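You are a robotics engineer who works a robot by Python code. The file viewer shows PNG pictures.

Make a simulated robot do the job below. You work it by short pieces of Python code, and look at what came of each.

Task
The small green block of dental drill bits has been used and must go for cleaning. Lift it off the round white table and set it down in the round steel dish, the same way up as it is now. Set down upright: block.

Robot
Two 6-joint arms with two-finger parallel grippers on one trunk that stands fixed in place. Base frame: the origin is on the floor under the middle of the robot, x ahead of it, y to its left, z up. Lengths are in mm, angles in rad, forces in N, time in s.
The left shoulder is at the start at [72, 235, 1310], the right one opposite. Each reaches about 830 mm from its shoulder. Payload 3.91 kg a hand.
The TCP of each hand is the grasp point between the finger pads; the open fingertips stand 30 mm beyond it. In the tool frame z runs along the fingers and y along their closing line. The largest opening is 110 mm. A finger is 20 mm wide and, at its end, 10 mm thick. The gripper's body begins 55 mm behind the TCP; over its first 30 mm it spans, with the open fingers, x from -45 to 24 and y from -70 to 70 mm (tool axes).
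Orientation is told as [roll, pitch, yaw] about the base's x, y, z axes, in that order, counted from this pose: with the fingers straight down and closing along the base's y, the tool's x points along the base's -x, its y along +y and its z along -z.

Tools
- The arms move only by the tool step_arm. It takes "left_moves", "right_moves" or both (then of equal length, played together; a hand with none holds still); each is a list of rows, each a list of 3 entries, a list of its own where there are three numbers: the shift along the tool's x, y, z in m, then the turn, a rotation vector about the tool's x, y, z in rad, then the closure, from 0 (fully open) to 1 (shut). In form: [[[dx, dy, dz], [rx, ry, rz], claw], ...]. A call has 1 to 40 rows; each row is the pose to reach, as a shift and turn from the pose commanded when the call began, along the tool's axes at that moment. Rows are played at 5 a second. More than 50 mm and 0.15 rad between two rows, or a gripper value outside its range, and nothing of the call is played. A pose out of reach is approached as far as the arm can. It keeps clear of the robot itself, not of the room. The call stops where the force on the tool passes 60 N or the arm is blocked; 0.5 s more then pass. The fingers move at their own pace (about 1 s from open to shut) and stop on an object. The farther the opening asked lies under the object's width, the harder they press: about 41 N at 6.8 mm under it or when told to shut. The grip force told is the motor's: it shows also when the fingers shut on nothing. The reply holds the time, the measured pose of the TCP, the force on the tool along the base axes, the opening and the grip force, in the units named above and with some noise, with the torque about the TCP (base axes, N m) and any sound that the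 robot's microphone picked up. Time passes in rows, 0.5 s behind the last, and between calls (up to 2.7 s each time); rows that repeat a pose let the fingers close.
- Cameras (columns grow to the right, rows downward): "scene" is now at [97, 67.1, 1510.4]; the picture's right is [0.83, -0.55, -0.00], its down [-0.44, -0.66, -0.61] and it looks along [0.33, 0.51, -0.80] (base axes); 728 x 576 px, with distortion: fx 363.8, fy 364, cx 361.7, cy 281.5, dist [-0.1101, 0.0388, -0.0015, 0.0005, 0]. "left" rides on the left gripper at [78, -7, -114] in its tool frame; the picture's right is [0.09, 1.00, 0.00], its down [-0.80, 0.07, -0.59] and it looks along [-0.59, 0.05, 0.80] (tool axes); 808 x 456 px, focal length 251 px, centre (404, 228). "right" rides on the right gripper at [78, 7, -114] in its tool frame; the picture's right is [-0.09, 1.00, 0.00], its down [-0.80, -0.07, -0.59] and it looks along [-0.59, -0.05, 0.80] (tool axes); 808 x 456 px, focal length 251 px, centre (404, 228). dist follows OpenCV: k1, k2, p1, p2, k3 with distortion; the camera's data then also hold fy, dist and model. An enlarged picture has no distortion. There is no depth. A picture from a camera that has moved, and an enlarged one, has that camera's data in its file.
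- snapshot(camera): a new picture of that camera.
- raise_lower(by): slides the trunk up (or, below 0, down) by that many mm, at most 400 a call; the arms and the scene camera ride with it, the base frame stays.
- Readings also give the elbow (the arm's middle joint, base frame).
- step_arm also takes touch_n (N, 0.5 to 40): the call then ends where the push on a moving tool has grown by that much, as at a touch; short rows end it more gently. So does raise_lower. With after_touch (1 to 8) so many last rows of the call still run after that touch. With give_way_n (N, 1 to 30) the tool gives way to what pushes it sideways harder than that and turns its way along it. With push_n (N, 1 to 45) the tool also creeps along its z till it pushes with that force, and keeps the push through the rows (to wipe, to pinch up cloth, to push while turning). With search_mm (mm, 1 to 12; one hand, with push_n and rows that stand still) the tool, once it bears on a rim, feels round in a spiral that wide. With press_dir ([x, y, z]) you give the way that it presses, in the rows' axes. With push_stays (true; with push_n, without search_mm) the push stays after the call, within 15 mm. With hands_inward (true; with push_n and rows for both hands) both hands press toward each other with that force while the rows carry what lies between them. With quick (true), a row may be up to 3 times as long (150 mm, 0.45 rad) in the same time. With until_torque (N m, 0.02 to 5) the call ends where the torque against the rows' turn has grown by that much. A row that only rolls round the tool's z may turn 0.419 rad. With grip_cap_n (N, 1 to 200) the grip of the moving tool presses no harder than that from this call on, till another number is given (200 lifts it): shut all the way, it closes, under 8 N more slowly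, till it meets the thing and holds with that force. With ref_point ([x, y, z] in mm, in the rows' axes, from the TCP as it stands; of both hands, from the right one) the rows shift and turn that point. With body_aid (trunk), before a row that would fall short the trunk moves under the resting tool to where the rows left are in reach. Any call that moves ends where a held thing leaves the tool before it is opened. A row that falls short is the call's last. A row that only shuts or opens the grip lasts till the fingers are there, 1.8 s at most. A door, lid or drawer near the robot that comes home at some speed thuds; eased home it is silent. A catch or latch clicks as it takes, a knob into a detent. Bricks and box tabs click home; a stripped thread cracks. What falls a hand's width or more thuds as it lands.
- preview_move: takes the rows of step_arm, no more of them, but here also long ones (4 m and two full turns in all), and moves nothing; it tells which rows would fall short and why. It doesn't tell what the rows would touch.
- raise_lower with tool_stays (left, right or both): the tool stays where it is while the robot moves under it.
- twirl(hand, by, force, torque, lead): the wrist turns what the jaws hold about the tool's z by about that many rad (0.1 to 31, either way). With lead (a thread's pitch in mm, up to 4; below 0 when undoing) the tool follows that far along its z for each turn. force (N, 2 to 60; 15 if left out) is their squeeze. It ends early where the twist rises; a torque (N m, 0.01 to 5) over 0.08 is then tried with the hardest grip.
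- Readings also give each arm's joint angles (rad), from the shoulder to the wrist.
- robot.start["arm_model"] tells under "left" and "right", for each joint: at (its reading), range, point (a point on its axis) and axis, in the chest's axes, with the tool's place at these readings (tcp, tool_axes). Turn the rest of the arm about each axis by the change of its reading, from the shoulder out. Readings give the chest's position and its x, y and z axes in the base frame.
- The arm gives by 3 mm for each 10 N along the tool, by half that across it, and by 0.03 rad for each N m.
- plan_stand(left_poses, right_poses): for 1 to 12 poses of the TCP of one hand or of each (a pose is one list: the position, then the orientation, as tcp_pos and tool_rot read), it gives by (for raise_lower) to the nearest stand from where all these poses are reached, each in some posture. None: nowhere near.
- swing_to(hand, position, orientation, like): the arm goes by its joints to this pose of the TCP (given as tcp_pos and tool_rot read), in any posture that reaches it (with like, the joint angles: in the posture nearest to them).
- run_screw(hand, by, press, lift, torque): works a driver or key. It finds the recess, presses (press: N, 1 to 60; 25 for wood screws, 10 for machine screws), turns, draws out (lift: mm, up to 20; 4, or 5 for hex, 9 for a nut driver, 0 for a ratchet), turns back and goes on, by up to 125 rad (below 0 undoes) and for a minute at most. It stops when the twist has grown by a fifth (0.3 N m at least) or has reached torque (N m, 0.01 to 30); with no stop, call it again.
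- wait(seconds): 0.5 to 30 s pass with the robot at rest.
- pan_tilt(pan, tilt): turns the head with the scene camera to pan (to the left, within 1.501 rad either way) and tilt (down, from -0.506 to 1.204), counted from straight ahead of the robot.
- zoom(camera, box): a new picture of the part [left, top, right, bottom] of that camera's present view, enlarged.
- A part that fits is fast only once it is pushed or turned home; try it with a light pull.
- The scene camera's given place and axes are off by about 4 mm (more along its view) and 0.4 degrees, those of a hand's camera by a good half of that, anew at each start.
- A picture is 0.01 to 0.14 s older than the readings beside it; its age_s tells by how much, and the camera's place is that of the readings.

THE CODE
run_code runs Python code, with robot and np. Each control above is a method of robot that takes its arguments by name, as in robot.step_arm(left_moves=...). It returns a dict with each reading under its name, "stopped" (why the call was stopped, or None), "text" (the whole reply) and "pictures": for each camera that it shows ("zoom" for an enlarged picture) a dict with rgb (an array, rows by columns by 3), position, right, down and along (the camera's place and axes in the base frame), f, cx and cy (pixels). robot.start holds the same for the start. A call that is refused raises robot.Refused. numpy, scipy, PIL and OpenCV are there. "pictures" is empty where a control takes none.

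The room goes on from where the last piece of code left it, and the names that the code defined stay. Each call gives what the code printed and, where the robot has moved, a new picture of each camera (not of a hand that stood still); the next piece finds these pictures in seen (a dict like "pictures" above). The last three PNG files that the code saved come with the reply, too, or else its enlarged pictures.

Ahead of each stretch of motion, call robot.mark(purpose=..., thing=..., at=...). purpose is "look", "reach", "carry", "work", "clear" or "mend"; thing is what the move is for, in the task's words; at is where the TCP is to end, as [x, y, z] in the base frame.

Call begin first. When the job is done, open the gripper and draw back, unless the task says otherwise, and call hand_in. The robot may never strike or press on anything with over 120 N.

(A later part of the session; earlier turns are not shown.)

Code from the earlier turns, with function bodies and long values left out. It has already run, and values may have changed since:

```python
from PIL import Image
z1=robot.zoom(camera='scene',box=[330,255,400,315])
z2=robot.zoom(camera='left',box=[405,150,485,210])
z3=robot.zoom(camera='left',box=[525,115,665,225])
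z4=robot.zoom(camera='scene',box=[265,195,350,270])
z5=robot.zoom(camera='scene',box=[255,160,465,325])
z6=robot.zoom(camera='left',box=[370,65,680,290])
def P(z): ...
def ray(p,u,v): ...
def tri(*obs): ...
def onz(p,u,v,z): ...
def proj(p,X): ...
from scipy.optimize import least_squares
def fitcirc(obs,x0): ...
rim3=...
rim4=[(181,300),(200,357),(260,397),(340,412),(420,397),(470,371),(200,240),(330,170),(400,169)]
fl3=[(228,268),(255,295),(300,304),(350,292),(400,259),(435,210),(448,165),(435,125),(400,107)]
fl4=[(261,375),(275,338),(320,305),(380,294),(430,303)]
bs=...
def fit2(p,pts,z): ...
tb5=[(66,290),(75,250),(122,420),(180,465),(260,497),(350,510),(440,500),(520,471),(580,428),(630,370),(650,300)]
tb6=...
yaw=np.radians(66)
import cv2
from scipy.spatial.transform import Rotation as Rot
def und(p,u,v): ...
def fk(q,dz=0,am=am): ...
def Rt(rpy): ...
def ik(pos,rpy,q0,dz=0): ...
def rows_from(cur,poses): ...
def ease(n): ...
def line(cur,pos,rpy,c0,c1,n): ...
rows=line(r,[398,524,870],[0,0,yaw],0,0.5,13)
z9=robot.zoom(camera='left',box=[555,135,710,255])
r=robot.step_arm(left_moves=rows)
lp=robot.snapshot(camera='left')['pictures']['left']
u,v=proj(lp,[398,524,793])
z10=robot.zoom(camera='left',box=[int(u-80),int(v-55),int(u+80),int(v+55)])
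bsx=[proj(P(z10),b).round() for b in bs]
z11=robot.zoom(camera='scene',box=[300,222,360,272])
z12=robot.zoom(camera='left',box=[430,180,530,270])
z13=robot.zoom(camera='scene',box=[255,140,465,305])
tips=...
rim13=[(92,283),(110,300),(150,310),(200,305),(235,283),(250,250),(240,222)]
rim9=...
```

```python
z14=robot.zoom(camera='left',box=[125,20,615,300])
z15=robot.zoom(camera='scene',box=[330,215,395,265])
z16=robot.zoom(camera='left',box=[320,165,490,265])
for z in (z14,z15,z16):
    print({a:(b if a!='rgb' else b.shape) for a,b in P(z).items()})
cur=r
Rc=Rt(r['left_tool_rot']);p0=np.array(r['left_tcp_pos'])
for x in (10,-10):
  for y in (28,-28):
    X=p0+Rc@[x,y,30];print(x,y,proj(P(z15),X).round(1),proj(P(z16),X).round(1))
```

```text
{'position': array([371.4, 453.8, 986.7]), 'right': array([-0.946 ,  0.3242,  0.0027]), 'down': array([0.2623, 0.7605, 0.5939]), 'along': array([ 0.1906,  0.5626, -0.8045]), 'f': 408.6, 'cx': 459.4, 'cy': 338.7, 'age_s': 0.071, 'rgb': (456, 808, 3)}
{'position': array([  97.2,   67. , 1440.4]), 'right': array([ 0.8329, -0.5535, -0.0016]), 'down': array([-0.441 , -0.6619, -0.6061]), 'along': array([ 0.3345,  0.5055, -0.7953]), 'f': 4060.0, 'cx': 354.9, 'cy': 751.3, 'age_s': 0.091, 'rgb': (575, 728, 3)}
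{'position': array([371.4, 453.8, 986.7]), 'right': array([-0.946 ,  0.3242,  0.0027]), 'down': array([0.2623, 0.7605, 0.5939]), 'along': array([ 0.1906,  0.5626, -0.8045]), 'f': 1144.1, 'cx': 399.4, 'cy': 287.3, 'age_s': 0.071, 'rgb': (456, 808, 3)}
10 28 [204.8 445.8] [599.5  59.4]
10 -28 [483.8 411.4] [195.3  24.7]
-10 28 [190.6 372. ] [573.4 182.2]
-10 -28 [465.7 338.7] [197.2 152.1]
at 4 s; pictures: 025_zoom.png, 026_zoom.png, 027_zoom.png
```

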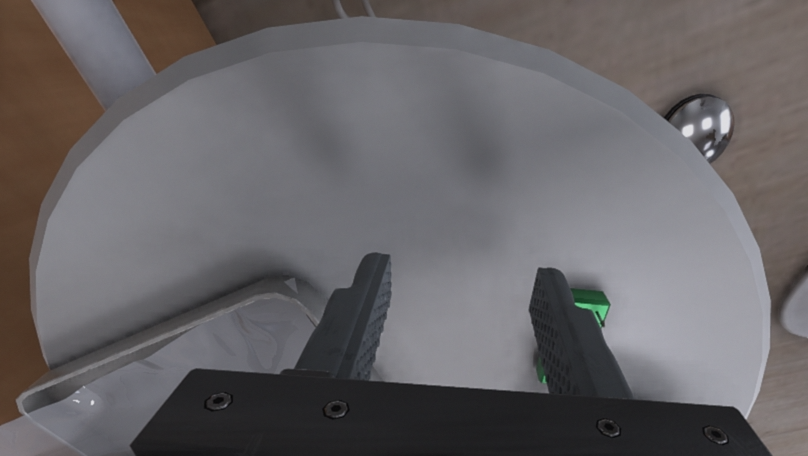

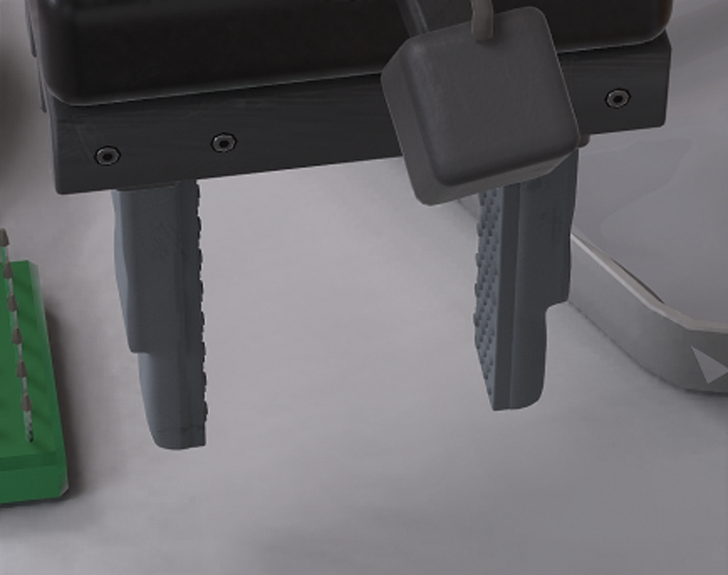

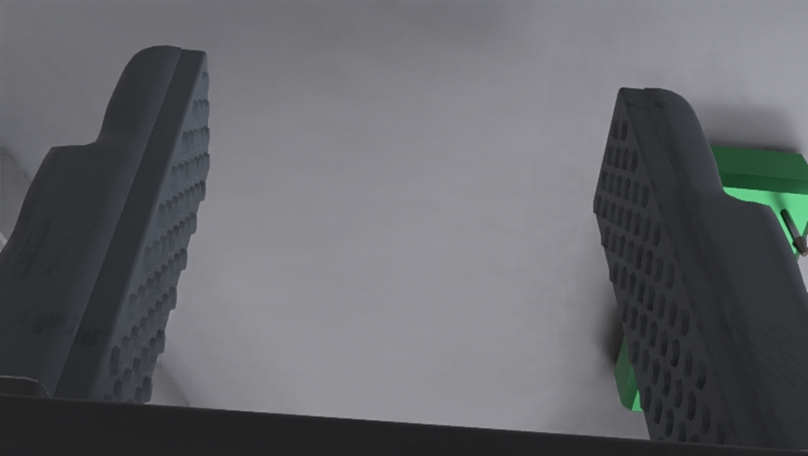

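```python
tb14=[(36,290),(48,220),(75,172),(118,125),(180,83),(260,55),(365,43),(455,49),(545,72),(620,109),(682,155),(728,213),(755,275)]
def corr(p,e):
    B=np.array([p['right'],p['down'],p['along']]).T
    B2=B@Rot.from_rotvec(e[3:]).as_matrix()
    q=dict(p);q['position']=p['position']+B@e[:3];q['right'],q['down'],q['along']=B2.T;return q
def blk(c,th,pitch,w,i,j,z):
    a=np.array([np.cos(th),np.sin(th)]);b=np.array([np.sin(th),-np.cos(th)])
    return np.r_[c+a*pitch*(i-2.5)+b*w*(j-0.5),z]
b2=[(318,167),(359,189),(400,210),(440,232),(479,254),(517,275),(286,216),(327,238),(366,258),(405,280),(444,300),(482,321)]
t2=[(323,200),(365,223),(406,246),(447,267),(487,289),(527,310),(290,250),(332,271),(372,293),(412,315),(452,336),(491,356)]
def res(x):
    eL,eS=x[:6],x[6:12];L=lambda z:corr(P(z),eL);Sx=lambda z:corr(P(z),eS)
    c1,th1,c2,th2=x[12:14],x[14],x[15:17],x[17];pitch,w,zb,ztip=x[18:22];tab=x[22:26];rim=x[26:30];g=x[30]
    r=list(eL[:3]/2.5)+list(eL[3:]/0.004)+list(eS[:3]/[4,4,6])+list(eS[3:]/0.007)
    def add(p,X,uv,s=0.6):
        w_=(X-p['position'])@p['along'];r.extend((proj(p,X)-uv)*w_/p['f']/s)
    for k in range(12):
        add(L(z2),blk(c1,th1,pitch,w,k%6,k//6,zb),b2[k],1.2);add(L(z2),blk(c1,th1,pitch,w,k%6,k//6,ztip),t2[k],1.2)
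        add(Sx(z11),blk(c2,th2,pitch,w,k%6,k//6,ztip),tips[k],1.2)
    for i,j,z,uv in [(0,0,zb,(312,338)),(0,0,ztip,(312,303)),(0,1,zb,(360,331)),(0,1,ztip,(360,296))]: add(Sx(z1),blk(c1,th1,pitch,w,i,j,z),uv,1)
    add(Sx(z11),blk(c2,th2,pitch,w,0,0,zb),(336,372))
    add(L(z12),blk(c2,th2,pitch,w,0,0,zb),(446,159));add(L(z12),blk(c2,th2,pitch,w,0,0,ztip),(470,207))
    F=lambda a,b:p0+Rc@[a,b*g,30]
    add(L(z16),F(10,1),(620,88));add(L(z16),F(10,-1),(206,51));add(L(z16),F(-10,1),(594,211))
    add(Sx(z15),F(10,1),(205,445));add(Sx(z15),F(10,-1),(494,409))
    for p,pts,cc,s in [(Sx(z5),tb5,tab,2.5),(L(z6),tb6,tab,2.5),(L(z14),tb14,tab,2),(L(z3),rim3,rim,1.5),(L(z9),rim9,rim,1.5),(Sx(z4),rim4,rim,1.5),(Sx(z13),rim13,rim,2)]:
        for u,v in pts:
            X=onz(p,u,v,cc[2]);r.append((np.hypot(*(X[:2]-cc[:2]))-cc[3])/s)
    return np.array(r)
x0=np.r_[np.zeros(12),398,524,yaw,358,602,yaw,10,12,800,816,484,667,785,234,353,721,833,60,29]
s=least_squares(res,x0,x_scale='jac');x=s.x;sd=np.sqrt(np.diag(np.linalg.inv(s.jac.T@s.jac)))
np.set_printoptions(suppress=True,linewidth=150)
print(x.round(3));print(sd.round(3));print(s.cost,len(s.fun),np.abs(s.fun).max())
eL,eS=x[:6],x[6:12]
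print('bottom',tri((corr(P(z11),eS),321,435),(corr(P(z12),eL),464,95)))
```

```text
[ -1.834  -3.82    0.957   0.     -0.002  -0.001  -1.505   0.605   1.849   0.001   0.      0.002 389.945 517.928   1.155 357.611 602.864   1.131
   9.648  12.051 802.751 817.349 478.784 660.388 790.117 231.435 350.183 717.231 832.554  59.586  28.739]
[0.574 0.621 1.449 0.003 0.003 0.003 2.842 2.873 3.848 0.004 0.003 0.004 0.717 0.625 0.014 0.531 1.021 0.017 0.132 0.374 1.398 1.285 1.316 1.48
 2.072 1.47  1.44  2.58  2.639 0.515 0.325]
11.604082757305706 186 1.5280133005969916
bottom (array([335.1, 580. , 791.2]), [0.0, 0.0])
at 4 s; pictures: none, as the robot has not moved
```

```python
yaw=1.135
robot.mark(purpose='reach',thing='green block of drill bits',at=[357.6,602.9,864])
r=robot.step_arm(left_moves=line(r,[357.6,602.9,864],[0,0,yaw],0.5,0.5,7));print(r['text'])
z17=robot.zoom(camera='left',box=[325,110,485,220])
z18=robot.zoom(camera='scene',box=[295,205,365,270])
print([proj(corr(P(z17),eL),blk(x[15:17],x[17],x[18],x[19],i,j,x[20])).round() for i in (0,5) for j in (0,1)])
```

```text
clock: 7.1
left_tcp_pos: [356.0, 601.6, 864.6]
left_tool_rot: [-0.005, -0.002, 1.144]
left_force: [-0.1, -0.1, 0.6]
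left_moment: [-0.01, 0.01, -0.01]
left_finger_gap: 56.0
left_gripper_force: 0.0
left_joint angles: [-0.147, 1.197, 0.0, 1.538, 1.203, -1.408, 1.075]
left_elbow: [70.9, 561.5, 1108.7]
right_tcp_pos: [594.1, 74.5, 973.0]
right_tool_rot: [-0.002, 0.002, 0.0]
right_force: [0.8, 0.7, 0.1]
right_moment: [0.01, 0.01, 0.02]
right_finger_gap: 109.8
right_gripper_force: 0.0
right_joint angles: [1.049, -0.38, 0.0, 0.955, -0.091, -1.953, 0.504]
right_elbow: [350.2, -65.5, 1076.6]
left joints allow a turn about the tool's z of: [4.014, -1.92]
trunk travel left (down, up): [-733.0, 207.0]
chest position: [5.0, 4.0, 1237.4]
chest axes: [[1.0, 0.0, -0.0036], [0.0, 1.0, -0.0031], [0.0036, 0.0031, 1.0]]
head pan, tilt: [0.984, 0.915]
[array([455., 142.]), array([383., 135.]), array([422., 389.]), array([360., 384.])]
at 7 s; pictures: scene, left, 029_zoom.png, 030_zoom.png
```

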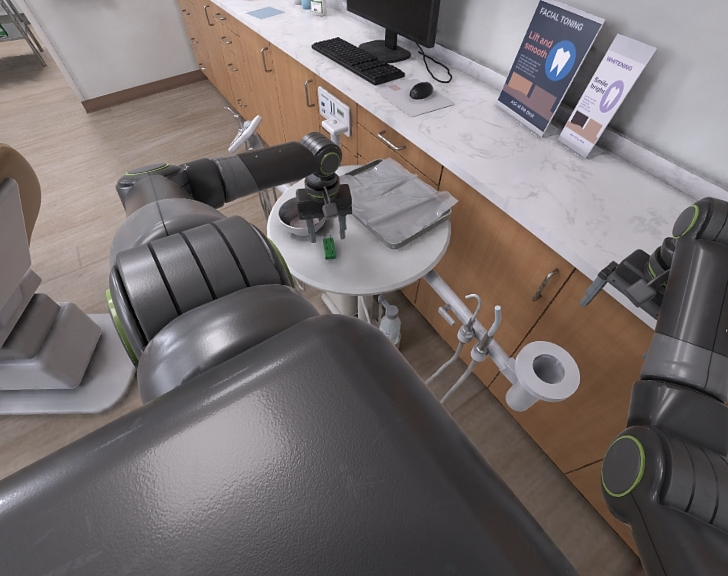

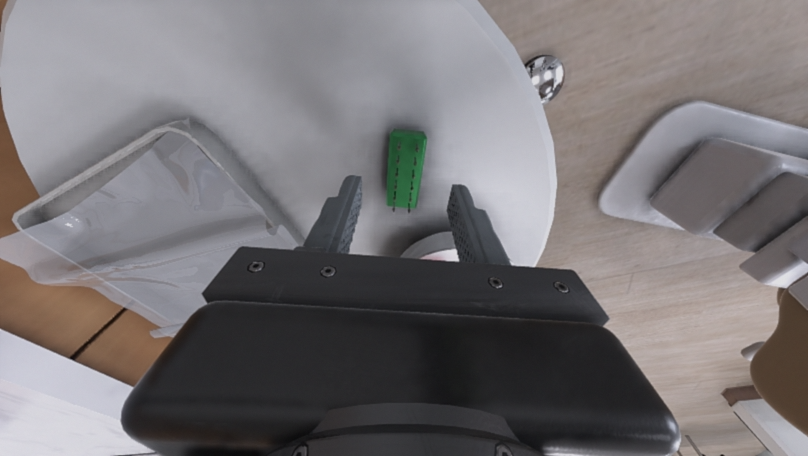

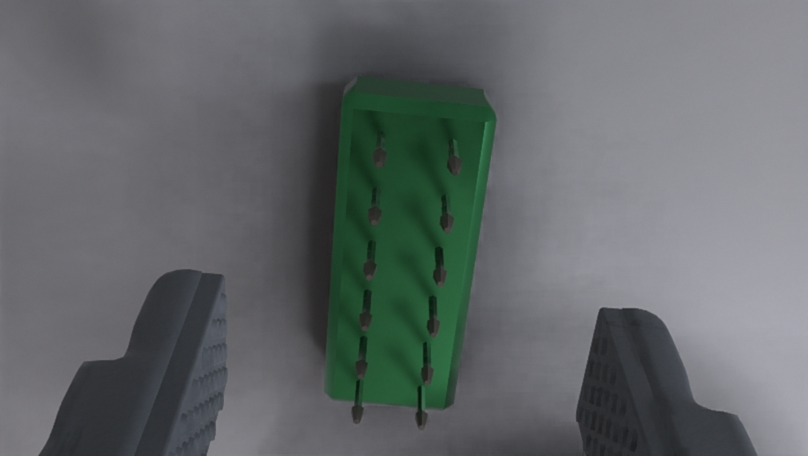

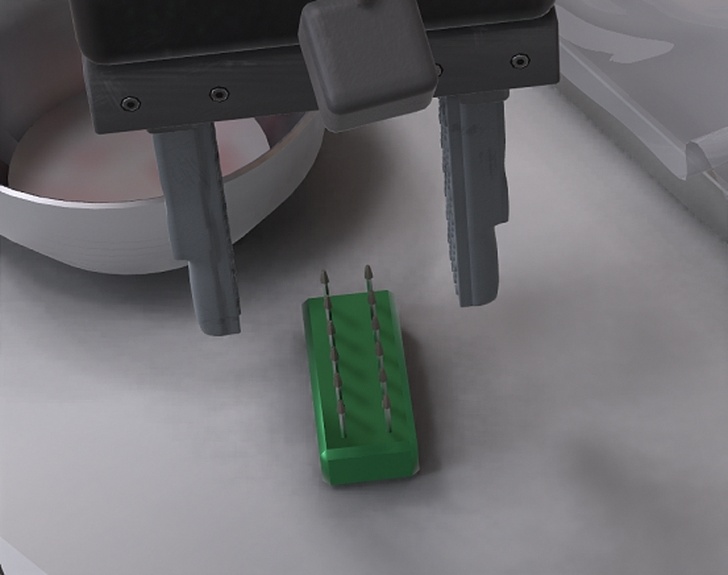

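```python
L=lambda z:corr(P(z),eL);Sx=lambda z:corr(P(z),eS)
print(tri((L(z12),446,159),(L(z17),452,139)),tri((L(z12),470,207),(L(z17),455,175)),tri((L(z12),464,95),(L(z17),483,90)))
B=np.array([onz(L(z17),u,v,803) for u,v in [(452,139),(381,133),(422,386),(360,381)]]);c=B.mean(0);d=B[2]+B[3]-B[0]-B[1];th=np.arctan2(d[1],d[0]);print(c,th)
zb=tri((L(z12),446,159),(L(z17),452,139))[0][2]
assert abs(zb-803)<3 and np.hypot(c[0]-357.6,c[1]-602.9)<3 and abs(th-1.14)<0.04
G=[c[0],c[1],823.0];yaw=th
robot.mark(purpose='reach',thing='green block of drill bits',at=G)
r=robot.step_arm(left_moves=line(r,G,[0,0,yaw],0.5,0.6,7),touch_n=5);print(r['text'])
z19=robot.zoom(camera='left',box=[320,140,490,270])
z20=robot.zoom(camera='scene',box=[300,222,360,272])
```

```text
(array([342. , 582.3, 804.7]), [0.1, 0.1]) (array([342.1, 583.5, 817.5]), [0.3, 0.3]) (array([335.1, 580.3, 790.8]), [0.1, 0.1])
[357.58337207 602.15771147 803.        ] 1.1375841644454157
clock: 9.3
left_tcp_pos: [357.5, 602.4, 823.4]
left_tool_rot: [0.003, -0.002, 1.135]
left_force: [0.1, -0.2, 0.1]
left_moment: [-0.02, 0.01, 0.0]
left_finger_gap: 45.0
left_gripper_force: 0.2
left_joint angles: [-0.106, 1.079, 0.0, 1.454, 1.087, -1.41, 1.004]
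left_elbow: [73.8, 541.9, 1073.9]
right_tcp_pos: [594.1, 74.7, 972.9]
right_tool_rot: [-0.002, 0.002, 0.0]
right_force: [-0.3, 1.0, 0.5]
right_moment: [0.02, 0.0, -0.03]
right_finger_gap: 109.8
right_gripper_force: 0.0
right_joint angles: [1.049, -0.38, 0.0, 0.955, -0.091, -1.953, 0.504]
right_elbow: [350.2, -65.5, 1076.6]
left joints allow a turn about the tool's z of: [3.84, -1.92]
trunk travel left (down, up): [-733.0, 207.0]
chest position: [5.1, 4.1, 1237.4]
chest axes: [[1.0, 0.0, -0.0037], [0.0, 1.0, -0.0031], [0.0037, 0.0031, 1.0]]
head pan, tilt: [0.984, 0.915]
at 9 s; pictures: scene, left, 033_zoom.png, 034_zoom.png
```

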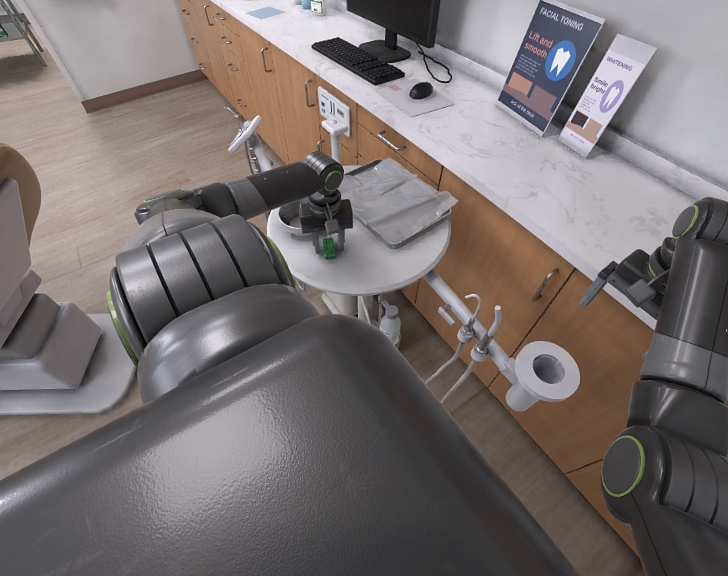

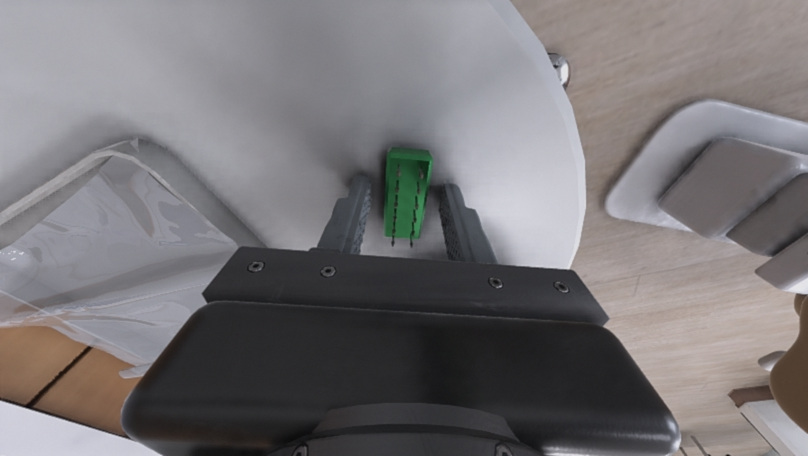

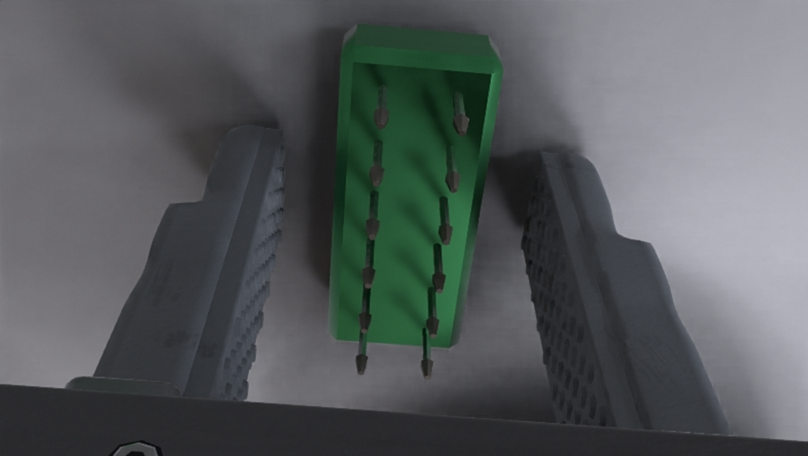

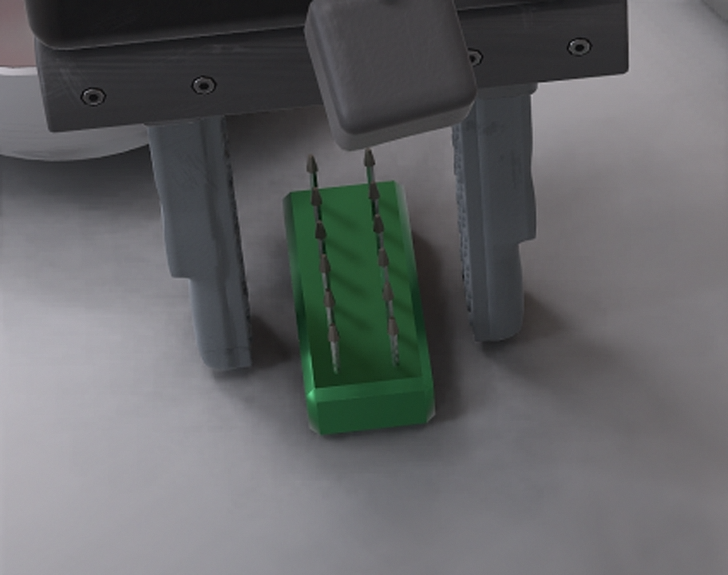

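```python
r=robot.step_arm(left_moves=[[[0,0,0],[0,0,0],1.0]],grip_cap_n=15);print(r['text'])
z21=robot.zoom(camera='left',box=[320,140,490,270])
from scipy.interpolate import PchipInterpolator
pa=np.array(r['left_tcp_pos']);D=np.array([350.2,717.0])
def path(pa,D,n=14):
    out=[]
    for t in np.arange(1,n+1)/n:
        sm=lambda a:(lambda s:s*s*(3-2*s))(np.clip(a,0,1))
        h=sm((t-0.33)/0.67);out.append(np.r_[pa[:2]+h*(D-pa[:2]),pa[2]+(900-pa[2])*sm(t/0.5)-10*sm((t-0.7)/0.3)])
    return out
pp=path(pa,D);print(np.round(pp))
rows=rows_from(r,[(p,Rt([0,0,yaw]),1.0) for p in pp])
print(robot.preview_move(left_moves=rows+rows_from(r,[([*D,822],Rt([0,0,yaw]),1.0)]))['text'])
```

```text
clock: 11.4
left_tcp_pos: [357.6, 602.1, 823.4]
left_tool_rot: [0.002, 0.001, 1.132]
left_force: [0.4, -0.7, 1.6]
left_mean force: [0.08, 0.0, 0.26]
left_moment: [0.02, -0.02, -0.01]
left_finger_gap: 25.4
left_gripper_force: 12.3
left_joint angles: [-0.099, 1.075, 0.0, 1.445, 1.087, -1.415, 0.997]
left_elbow: [75.0, 545.3, 1068.8]
right_tcp_pos: [594.1, 74.4, 972.9]
right_tool_rot: [-0.002, 0.002, 0.0]
right_force: [-0.1, 0.7, 0.2]
right_mean force: [0.01, 0.0, 0.07]
right_moment: [-0.01, -0.02, -0.01]
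right_finger_gap: 109.8
right_gripper_force: 0.1
right_joint angles: [1.049, -0.38, 0.0, 0.953, -0.091, -1.953, 0.504]
right_elbow: [350.2, -65.5, 1076.6]
left joints allow a turn about the tool's z of: [3.84, -1.92]
trunk travel left (down, up): [-733.0, 207.0]
chest position: [5.0, 3.8, 1237.4]
chest axes: [[1.0, -0.0001, -0.0036], [0.0001, 1.0, -0.0029], [0.0036, 0.0029, 1.0]]
head pan, tilt: [0.984, 0.915]
[[358. 602. 828.]
 [358. 602. 839.]
 [358. 602. 854.]
 [358. 602. 870.]
 [358. 603. 885.]
 [357. 609. 896.]
 [356. 621. 900.]
 [355. 636. 900.]
 [354. 654. 900.]
 [353. 672. 900.]
 [352. 689. 898.]
 [351. 704. 895.]
 [350. 713. 891.]
 [350. 717. 890.]]
every row is in reach
at 11 s; pictures: scene, left, 037_zoom.png
```

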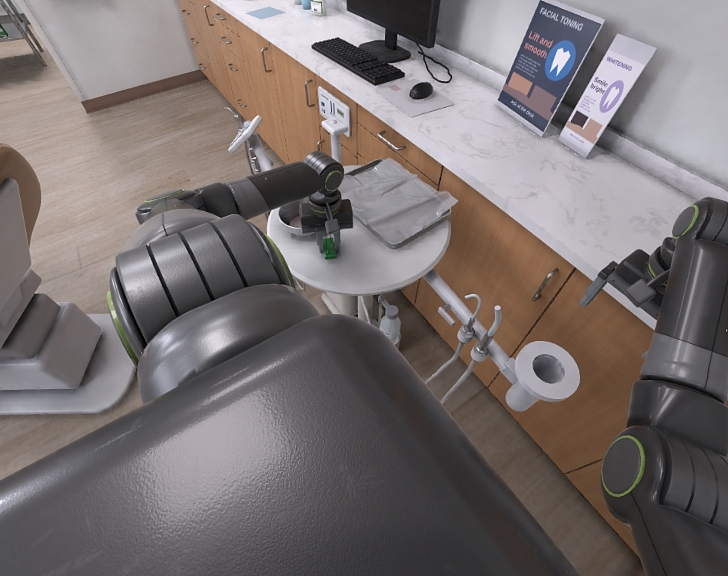

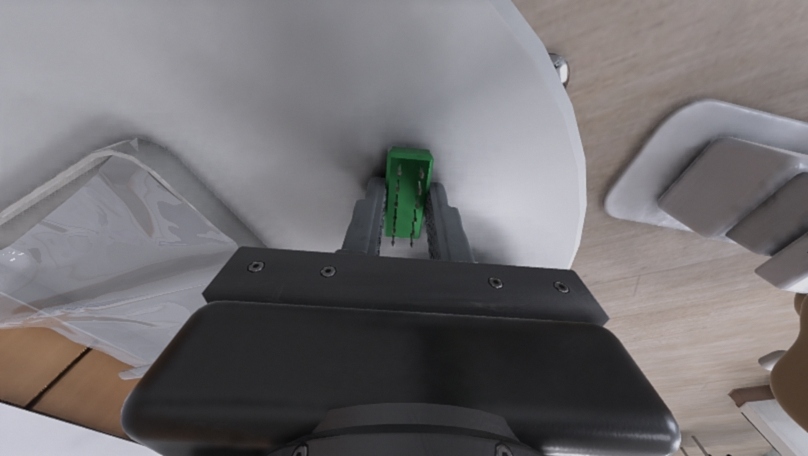

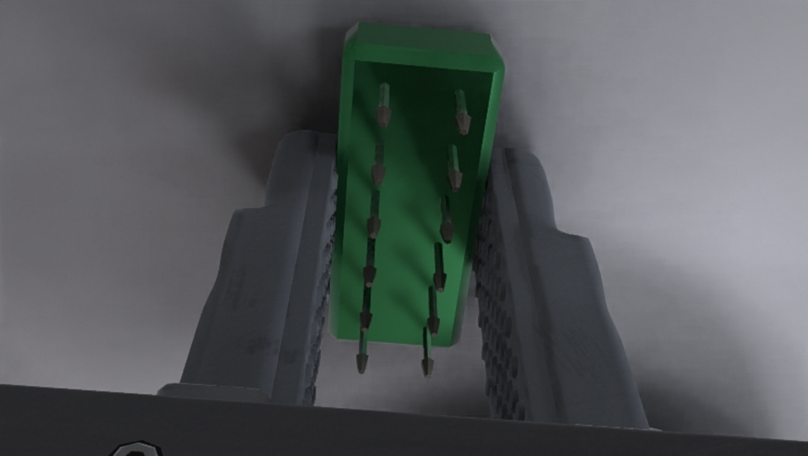

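```python
robot.mark(purpose='carry',thing='green block of drill bits',at=[*D,890])
r=robot.step_arm(left_moves=rows);print(r['text'])
z22=robot.zoom(camera='left',box=[290,70,530,260])
z23=robot.zoom(camera='scene',box=[265,170,350,245])
im=P(z22)['rgb'].copy()
for rad,z in ((59.6,832.6),(38.5,793)):
    for a in np.linspace(0,2*np.pi,36):
        cv2.circle(im,tuple(proj(L(z22),[D[0]+rad*np.cos(a),D[1]+rad*np.sin(a),z]).round().astype(int).tolist()),2,(255,255,0),-1)
Image.fromarray(im).save('over.png');Image.fromarray(P(z23)['rgb']).save('sc.png')
```

```text
clock: 14.5
left_tcp_pos: [350.5, 717.5, 890.6]
left_tool_rot: [0.004, -0.001, 1.14]
left_force: [1.5, 0.0, -0.2]
left_moment: [0.0, 0.02, 0.02]
left_finger_gap: 25.4
left_gripper_force: 11.9
left_joint angles: [-0.005, 1.265, 0.0, 1.089, 1.295, -1.422, 0.677]
left_elbow: [99.1, 569.9, 1134.8]
right_tcp_pos: [594.1, 74.7, 972.9]
right_tool_rot: [-0.002, 0.002, 0.0]
right_force: [-0.4, 0.5, -0.2]
right_moment: [-0.01, -0.02, 0.02]
right_finger_gap: 109.8
right_gripper_force: 0.1
right_joint angles: [1.047, -0.38, 0.0, 0.956, -0.091, -1.955, 0.504]
right_elbow: [350.2, -65.5, 1076.6]
left joints allow a turn about the tool's z of: [3.665, -2.269]
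trunk travel left (down, up): [-733.0, 207.0]
chest position: [4.4, 4.7, 1237.6]
chest axes: [[1.0, 0.0, -0.0037], [0.0, 1.0, -0.0036], [0.0037, 0.0036, 1.0]]
head pan, tilt: [0.984, 0.915]
at 15 s; pictures: scene, left, over.png, sc.png
```

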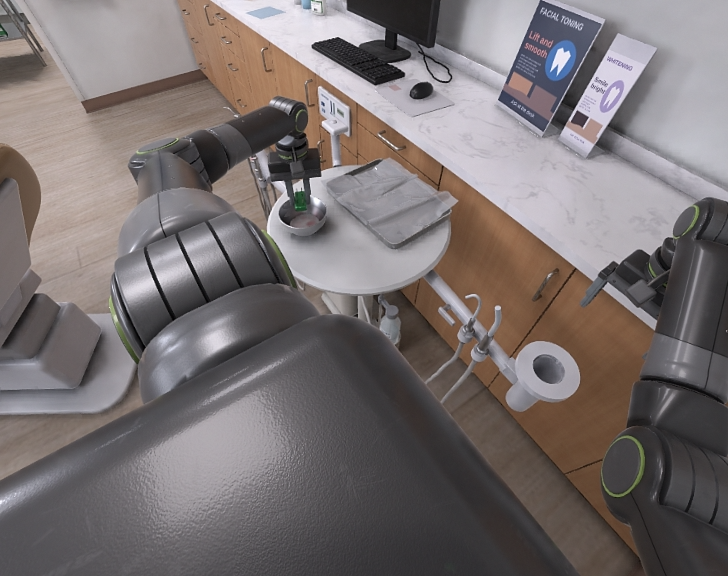

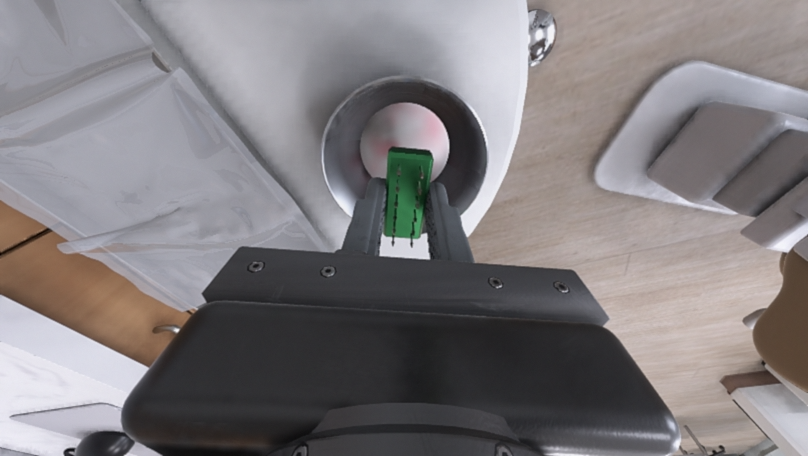

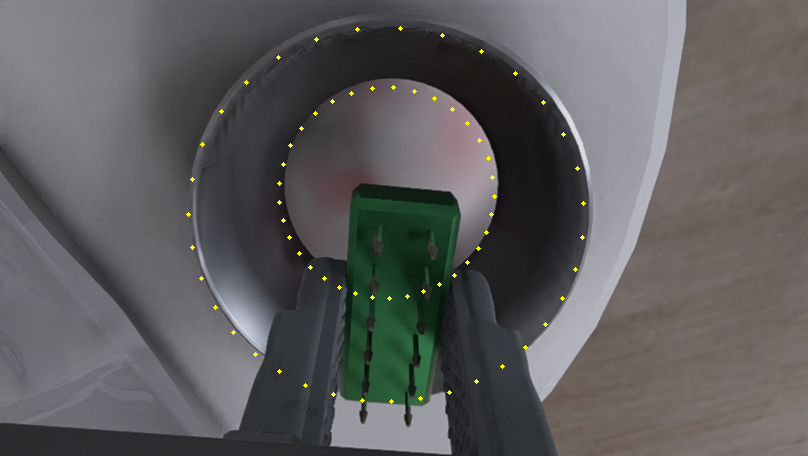

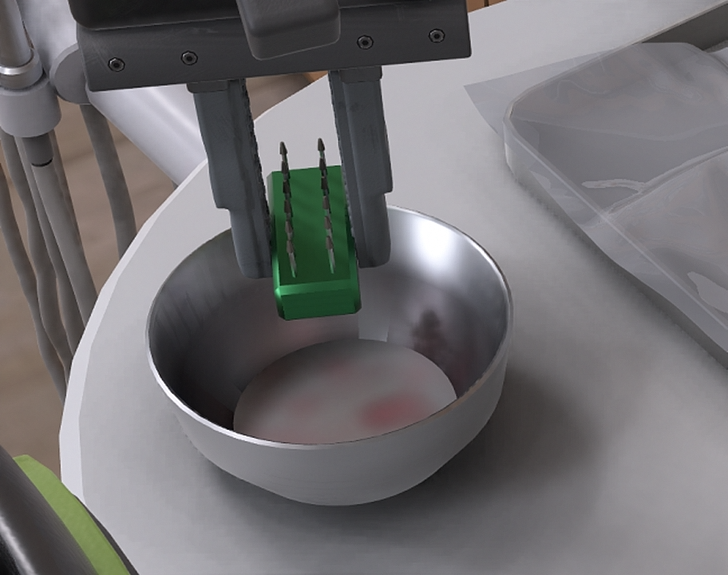

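```python
fl22=[(285,182),(297,133),(335,93),(392,78),(445,93),(483,128),(498,182),(486,235),(300,238)]
rim22=[(193,205),(212,122),(275,52),(385,17),(480,40),(555,100),(591,200),(572,295),(205,280),(240,335)]
rim23=[(148,335),(165,390),(230,433),(330,447),(420,421),(485,375),(511,310),(490,258),(440,220),(200,247),(165,283)]
for z in (791,793,796,799): print(z,fit2(L(z22),fl22,z),fit2(L(z3),fl3,z),fit2(Sx(z4),fl4,z))
for z in (830,833,836): print(z,fit2(L(z22),rim22,z),fit2(L(z3),rim3,z),fit2(Sx(z23),rim23,z))
# block centre in the tool frame
Rc=Rt(r['left_tool_rot']);p0=np.array(r['left_tcp_pos'])
B=np.array([onz(L(z22),u,v,p0[2]-20) for u,v in [(431,232),(379,227),(411,388),(365,385)]]);print(B.mean(0),Rc.T@(B.mean(0)-p0))
```

```text
791 (array([347.6, 715.4,  38.4]), np.float64(0.3)) (array([349.8, 716.6,  38.1]), np.float64(0.9)) (array([349.8, 715.7,  38.5]), np.float64(0.4))
793 (array([347.4, 714.7,  38.1]), np.float64(0.3)) (array([349.1, 715.1,  37.9]), np.float64(0.9)) (array([349.1, 713.9,  38.3]), np.float64(0.4))
796 (array([347. , 713.7,  37.5]), np.float64(0.3)) (array([348.1, 712.9,  37.6]), np.float64(0.9)) (array([348. , 711.2,  38.2]), np.float64(0.3))
799 (array([346.7, 712.7,  37. ]), np.float64(0.3)) (array([347. , 710.6,  37.3]), np.float64(0.9)) (array([347. , 708.5,  38. ]), np.float64(0.3))
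830 (array([348.6, 717.7,  61.3]), np.float64(0.6)) (array([351. , 719.6,  60.1]), np.float64(0.6)) (array([351.7, 720.2,  59.5]), np.float64(0.8))
833 (array([348.1, 716.4,  60.2]), np.float64(0.6)) (array([349.8, 717.1,  59.5]), np.float64(0.6)) (array([350.4, 717. ,  59.2]), np.float64(0.8))
836 (array([347.7, 715.1,  59.2]), np.float64(0.6)) (array([348.7, 714.5,  58.9]), np.float64(0.6)) (array([349.1, 713.8,  58.9]), np.float64(0.8))
[347.89453554 718.621899   870.6       ] [ 0.0886326   2.75588898 20.01110498]
at 15 s; pictures: none, as the robot has not moved
```

```python
D=np.array([349.7,714.3])
robot.mark(purpose='carry',thing='green block of drill bits',at=[*D,825])
zs=list(np.arange(886,835,-5.0))+[832.5,830,828.5,827,826,825,824,823,822,821]
ps=[(np.r_[p0[:2]+min(1,(i+1)/5)*(D-p0[:2]),z],Rt([0,0,yaw]),1.0) for i,z in enumerate(zs)]
r=robot.step_arm(left_moves=rows_from(r,ps),touch_n=3);print(r['text'])
z24=robot.zoom(camera='left',box=[290,90,530,280])
z25=robot.zoom(camera='scene',box=[265,175,350,250])
```

```text
clock: 18.4
left_tcp_pos: [350.2, 712.0, 827.9]
left_tool_rot: [-0.002, -0.001, 1.13]
left_force: [-0.9, 0.2, 1.8]
left_moment: [0.03, 0.01, 0.0]
left_finger_gap: 25.4
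left_gripper_force: 12.1
left_joint angles: [0.049, 1.124, 0.0, 0.972, 1.171, -1.358, 0.597]
left_elbow: [112.6, 549.4, 1087.3]
right_tcp_pos: [594.0, 74.8, 972.9]
right_tool_rot: [-0.002, 0.002, 0.0]
right_force: [0.3, 0.1, -0.4]
right_moment: [0.03, 0.0, -0.01]
right_finger_gap: 109.8
right_gripper_force: 0.0
right_joint angles: [1.049, -0.38, 0.0, 0.953, -0.091, -1.953, 0.504]
right_elbow: [350.2, -65.5, 1076.6]
left joints allow a turn about the tool's z of: [3.491, -2.269]
trunk travel left (down, up): [-733.0, 207.0]
chest position: [3.8, 4.6, 1238.1]
chest axes: [[1.0, 0.0, -0.0036], [0.0, 1.0, -0.0031], [0.0036, 0.0031, 1.0]]
head pan, tilt: [0.984, 0.915]
stopped in row 17 (left hand): the force on the tool changed by as much as was asked; the commanded pose now lies on the row's line, as far along as the tool got
at 18 s; pictures: scene, left, 045_zoom.png, 046_zoom.png
```

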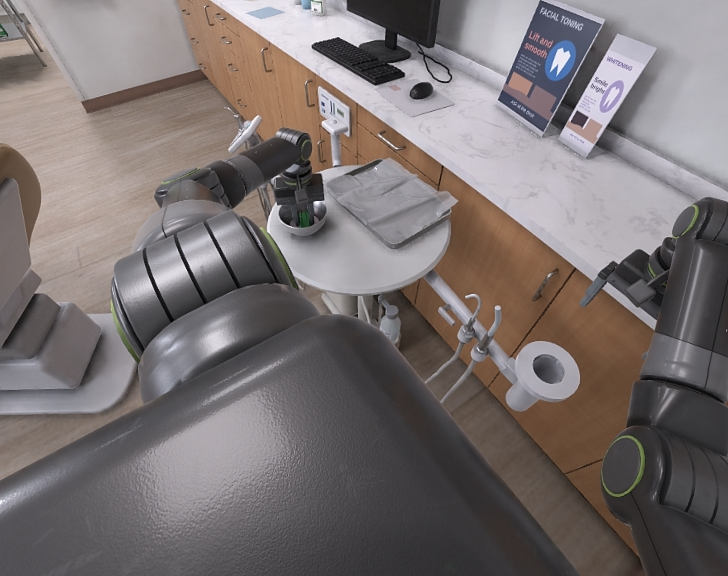

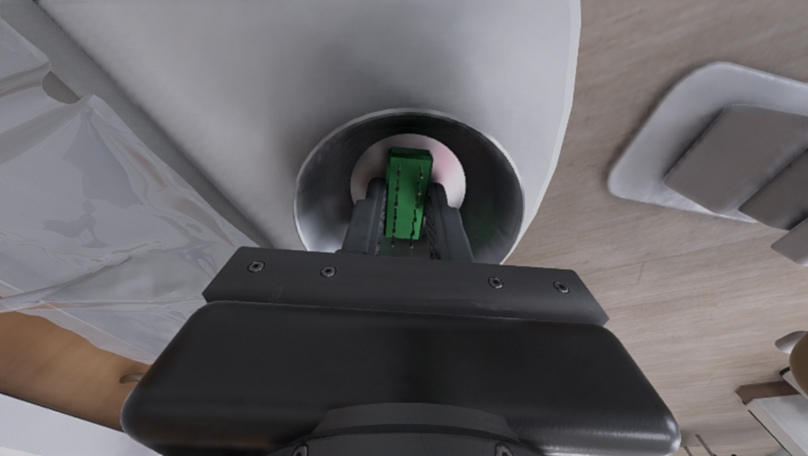

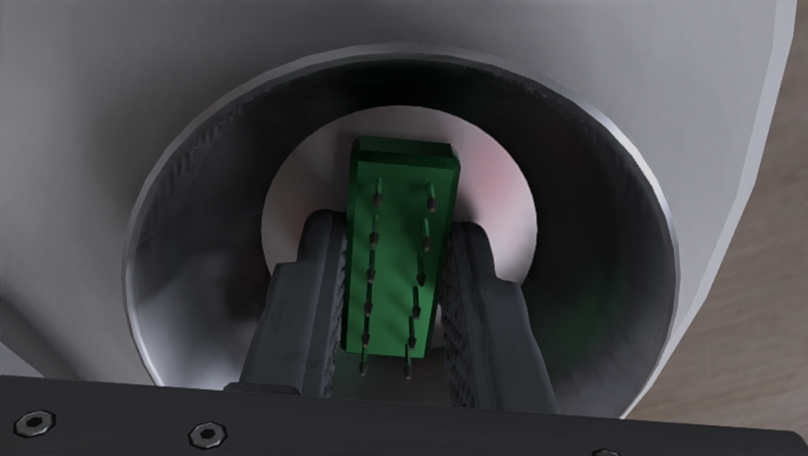

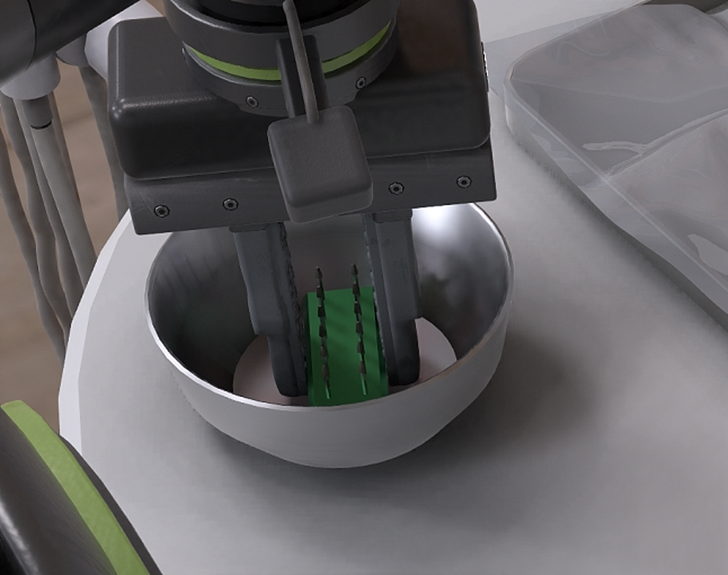

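```python
p0=np.array(r['left_tcp_pos'])
robot.mark(purpose='clear',thing='green block of drill bits',at=[p0[0],p0[1],p0[2]+125])
c=1-39/110
r=robot.step_arm(left_moves=[[[0,0,0],[0,0,0],c]]);print(r['left_finger_gap'],r['left_force'],r['stopped'])
assert r['left_finger_gap']>33
r=robot.step_arm(left_moves=[[[0,0,-0.125*s],[0,0,0],c] for s in ease(10)]);print(r['text'])
z26=robot.zoom(camera='left',box=[330,65,480,185])
z27=robot.zoom(camera='scene',box=[270,185,335,243])
```

```text
39.4 [0.0, -0.2, 0.2] None
clock: 21.9
left_tcp_pos: [348.8, 714.1, 955.4]
left_tool_rot: [-0.002, 0.001, 1.13]
left_force: [0.0, -0.3, -0.2]
left_moment: [0.01, 0.01, -0.02]
left_finger_gap: 39.4
left_gripper_force: 0.0
left_joint angles: [-0.087, 1.429, 0.0, 1.197, 1.471, -1.435, 0.737]
left_elbow: [85.5, 581.7, 1187.9]
right_tcp_pos: [594.1, 74.7, 972.9]
right_tool_rot: [-0.002, 0.002, 0.0]
right_force: [0.4, -0.7, 0.0]
right_moment: [-0.03, 0.05, 0.03]
right_finger_gap: 109.8
right_gripper_force: 0.1
right_joint angles: [1.049, -0.38, 0.0, 0.955, -0.091, -1.955, 0.504]
right_elbow: [350.2, -65.5, 1076.6]
left joints allow a turn about the tool's z of: [3.665, -2.269]
trunk travel left (down, up): [-733.0, 207.0]
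chest position: [3.9, 5.1, 1238.1]
chest axes: [[1.0, 0.0, -0.0036], [0.0, 1.0, -0.0035], [0.0036, 0.0035, 1.0]]
head pan, tilt: [0.984, 0.915]
at 22 s; pictures: scene, left, 050_zoom.png, 051_zoom.png
```

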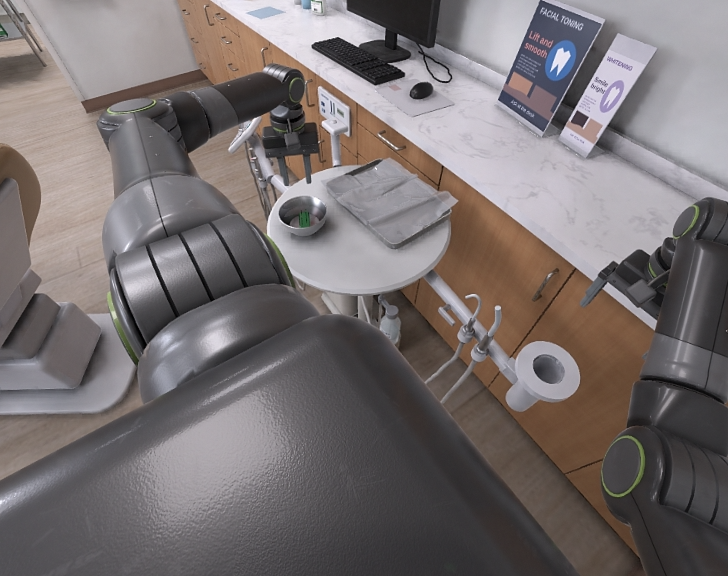

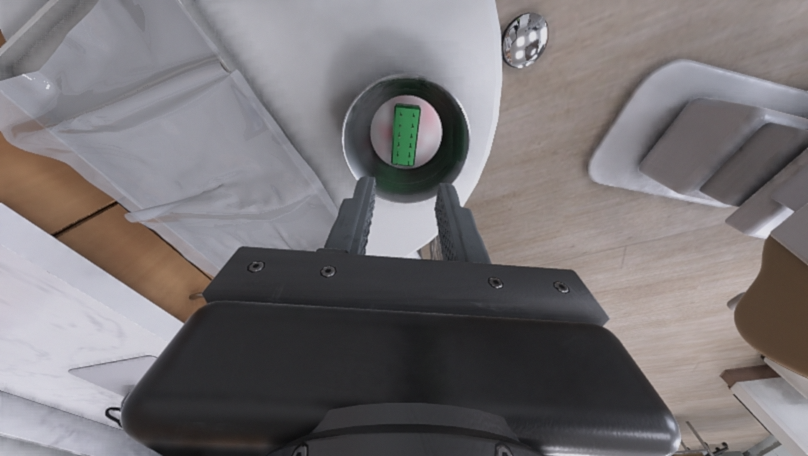

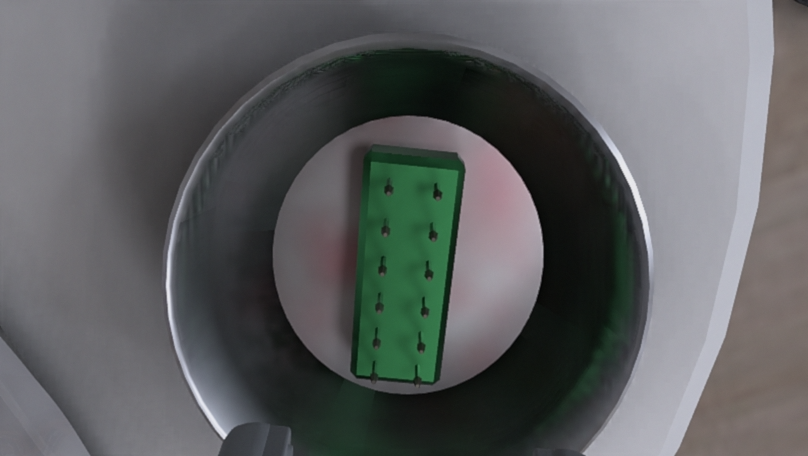

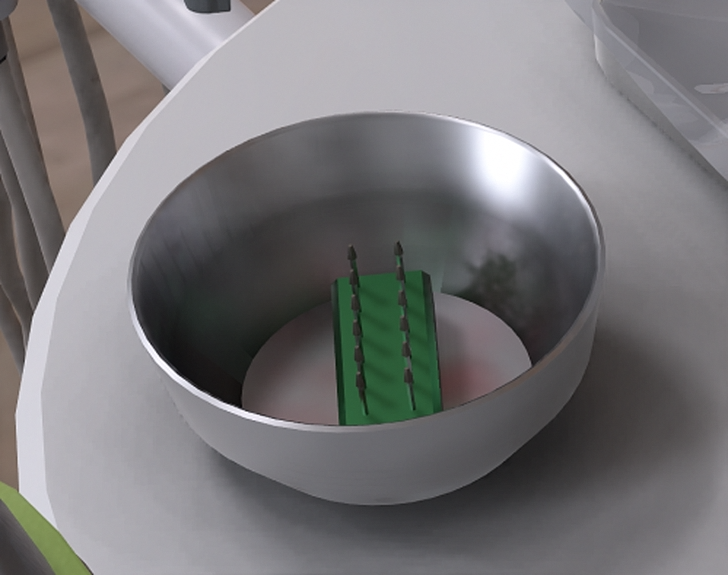

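Request:
hand_in()

```text
Handed in.
```

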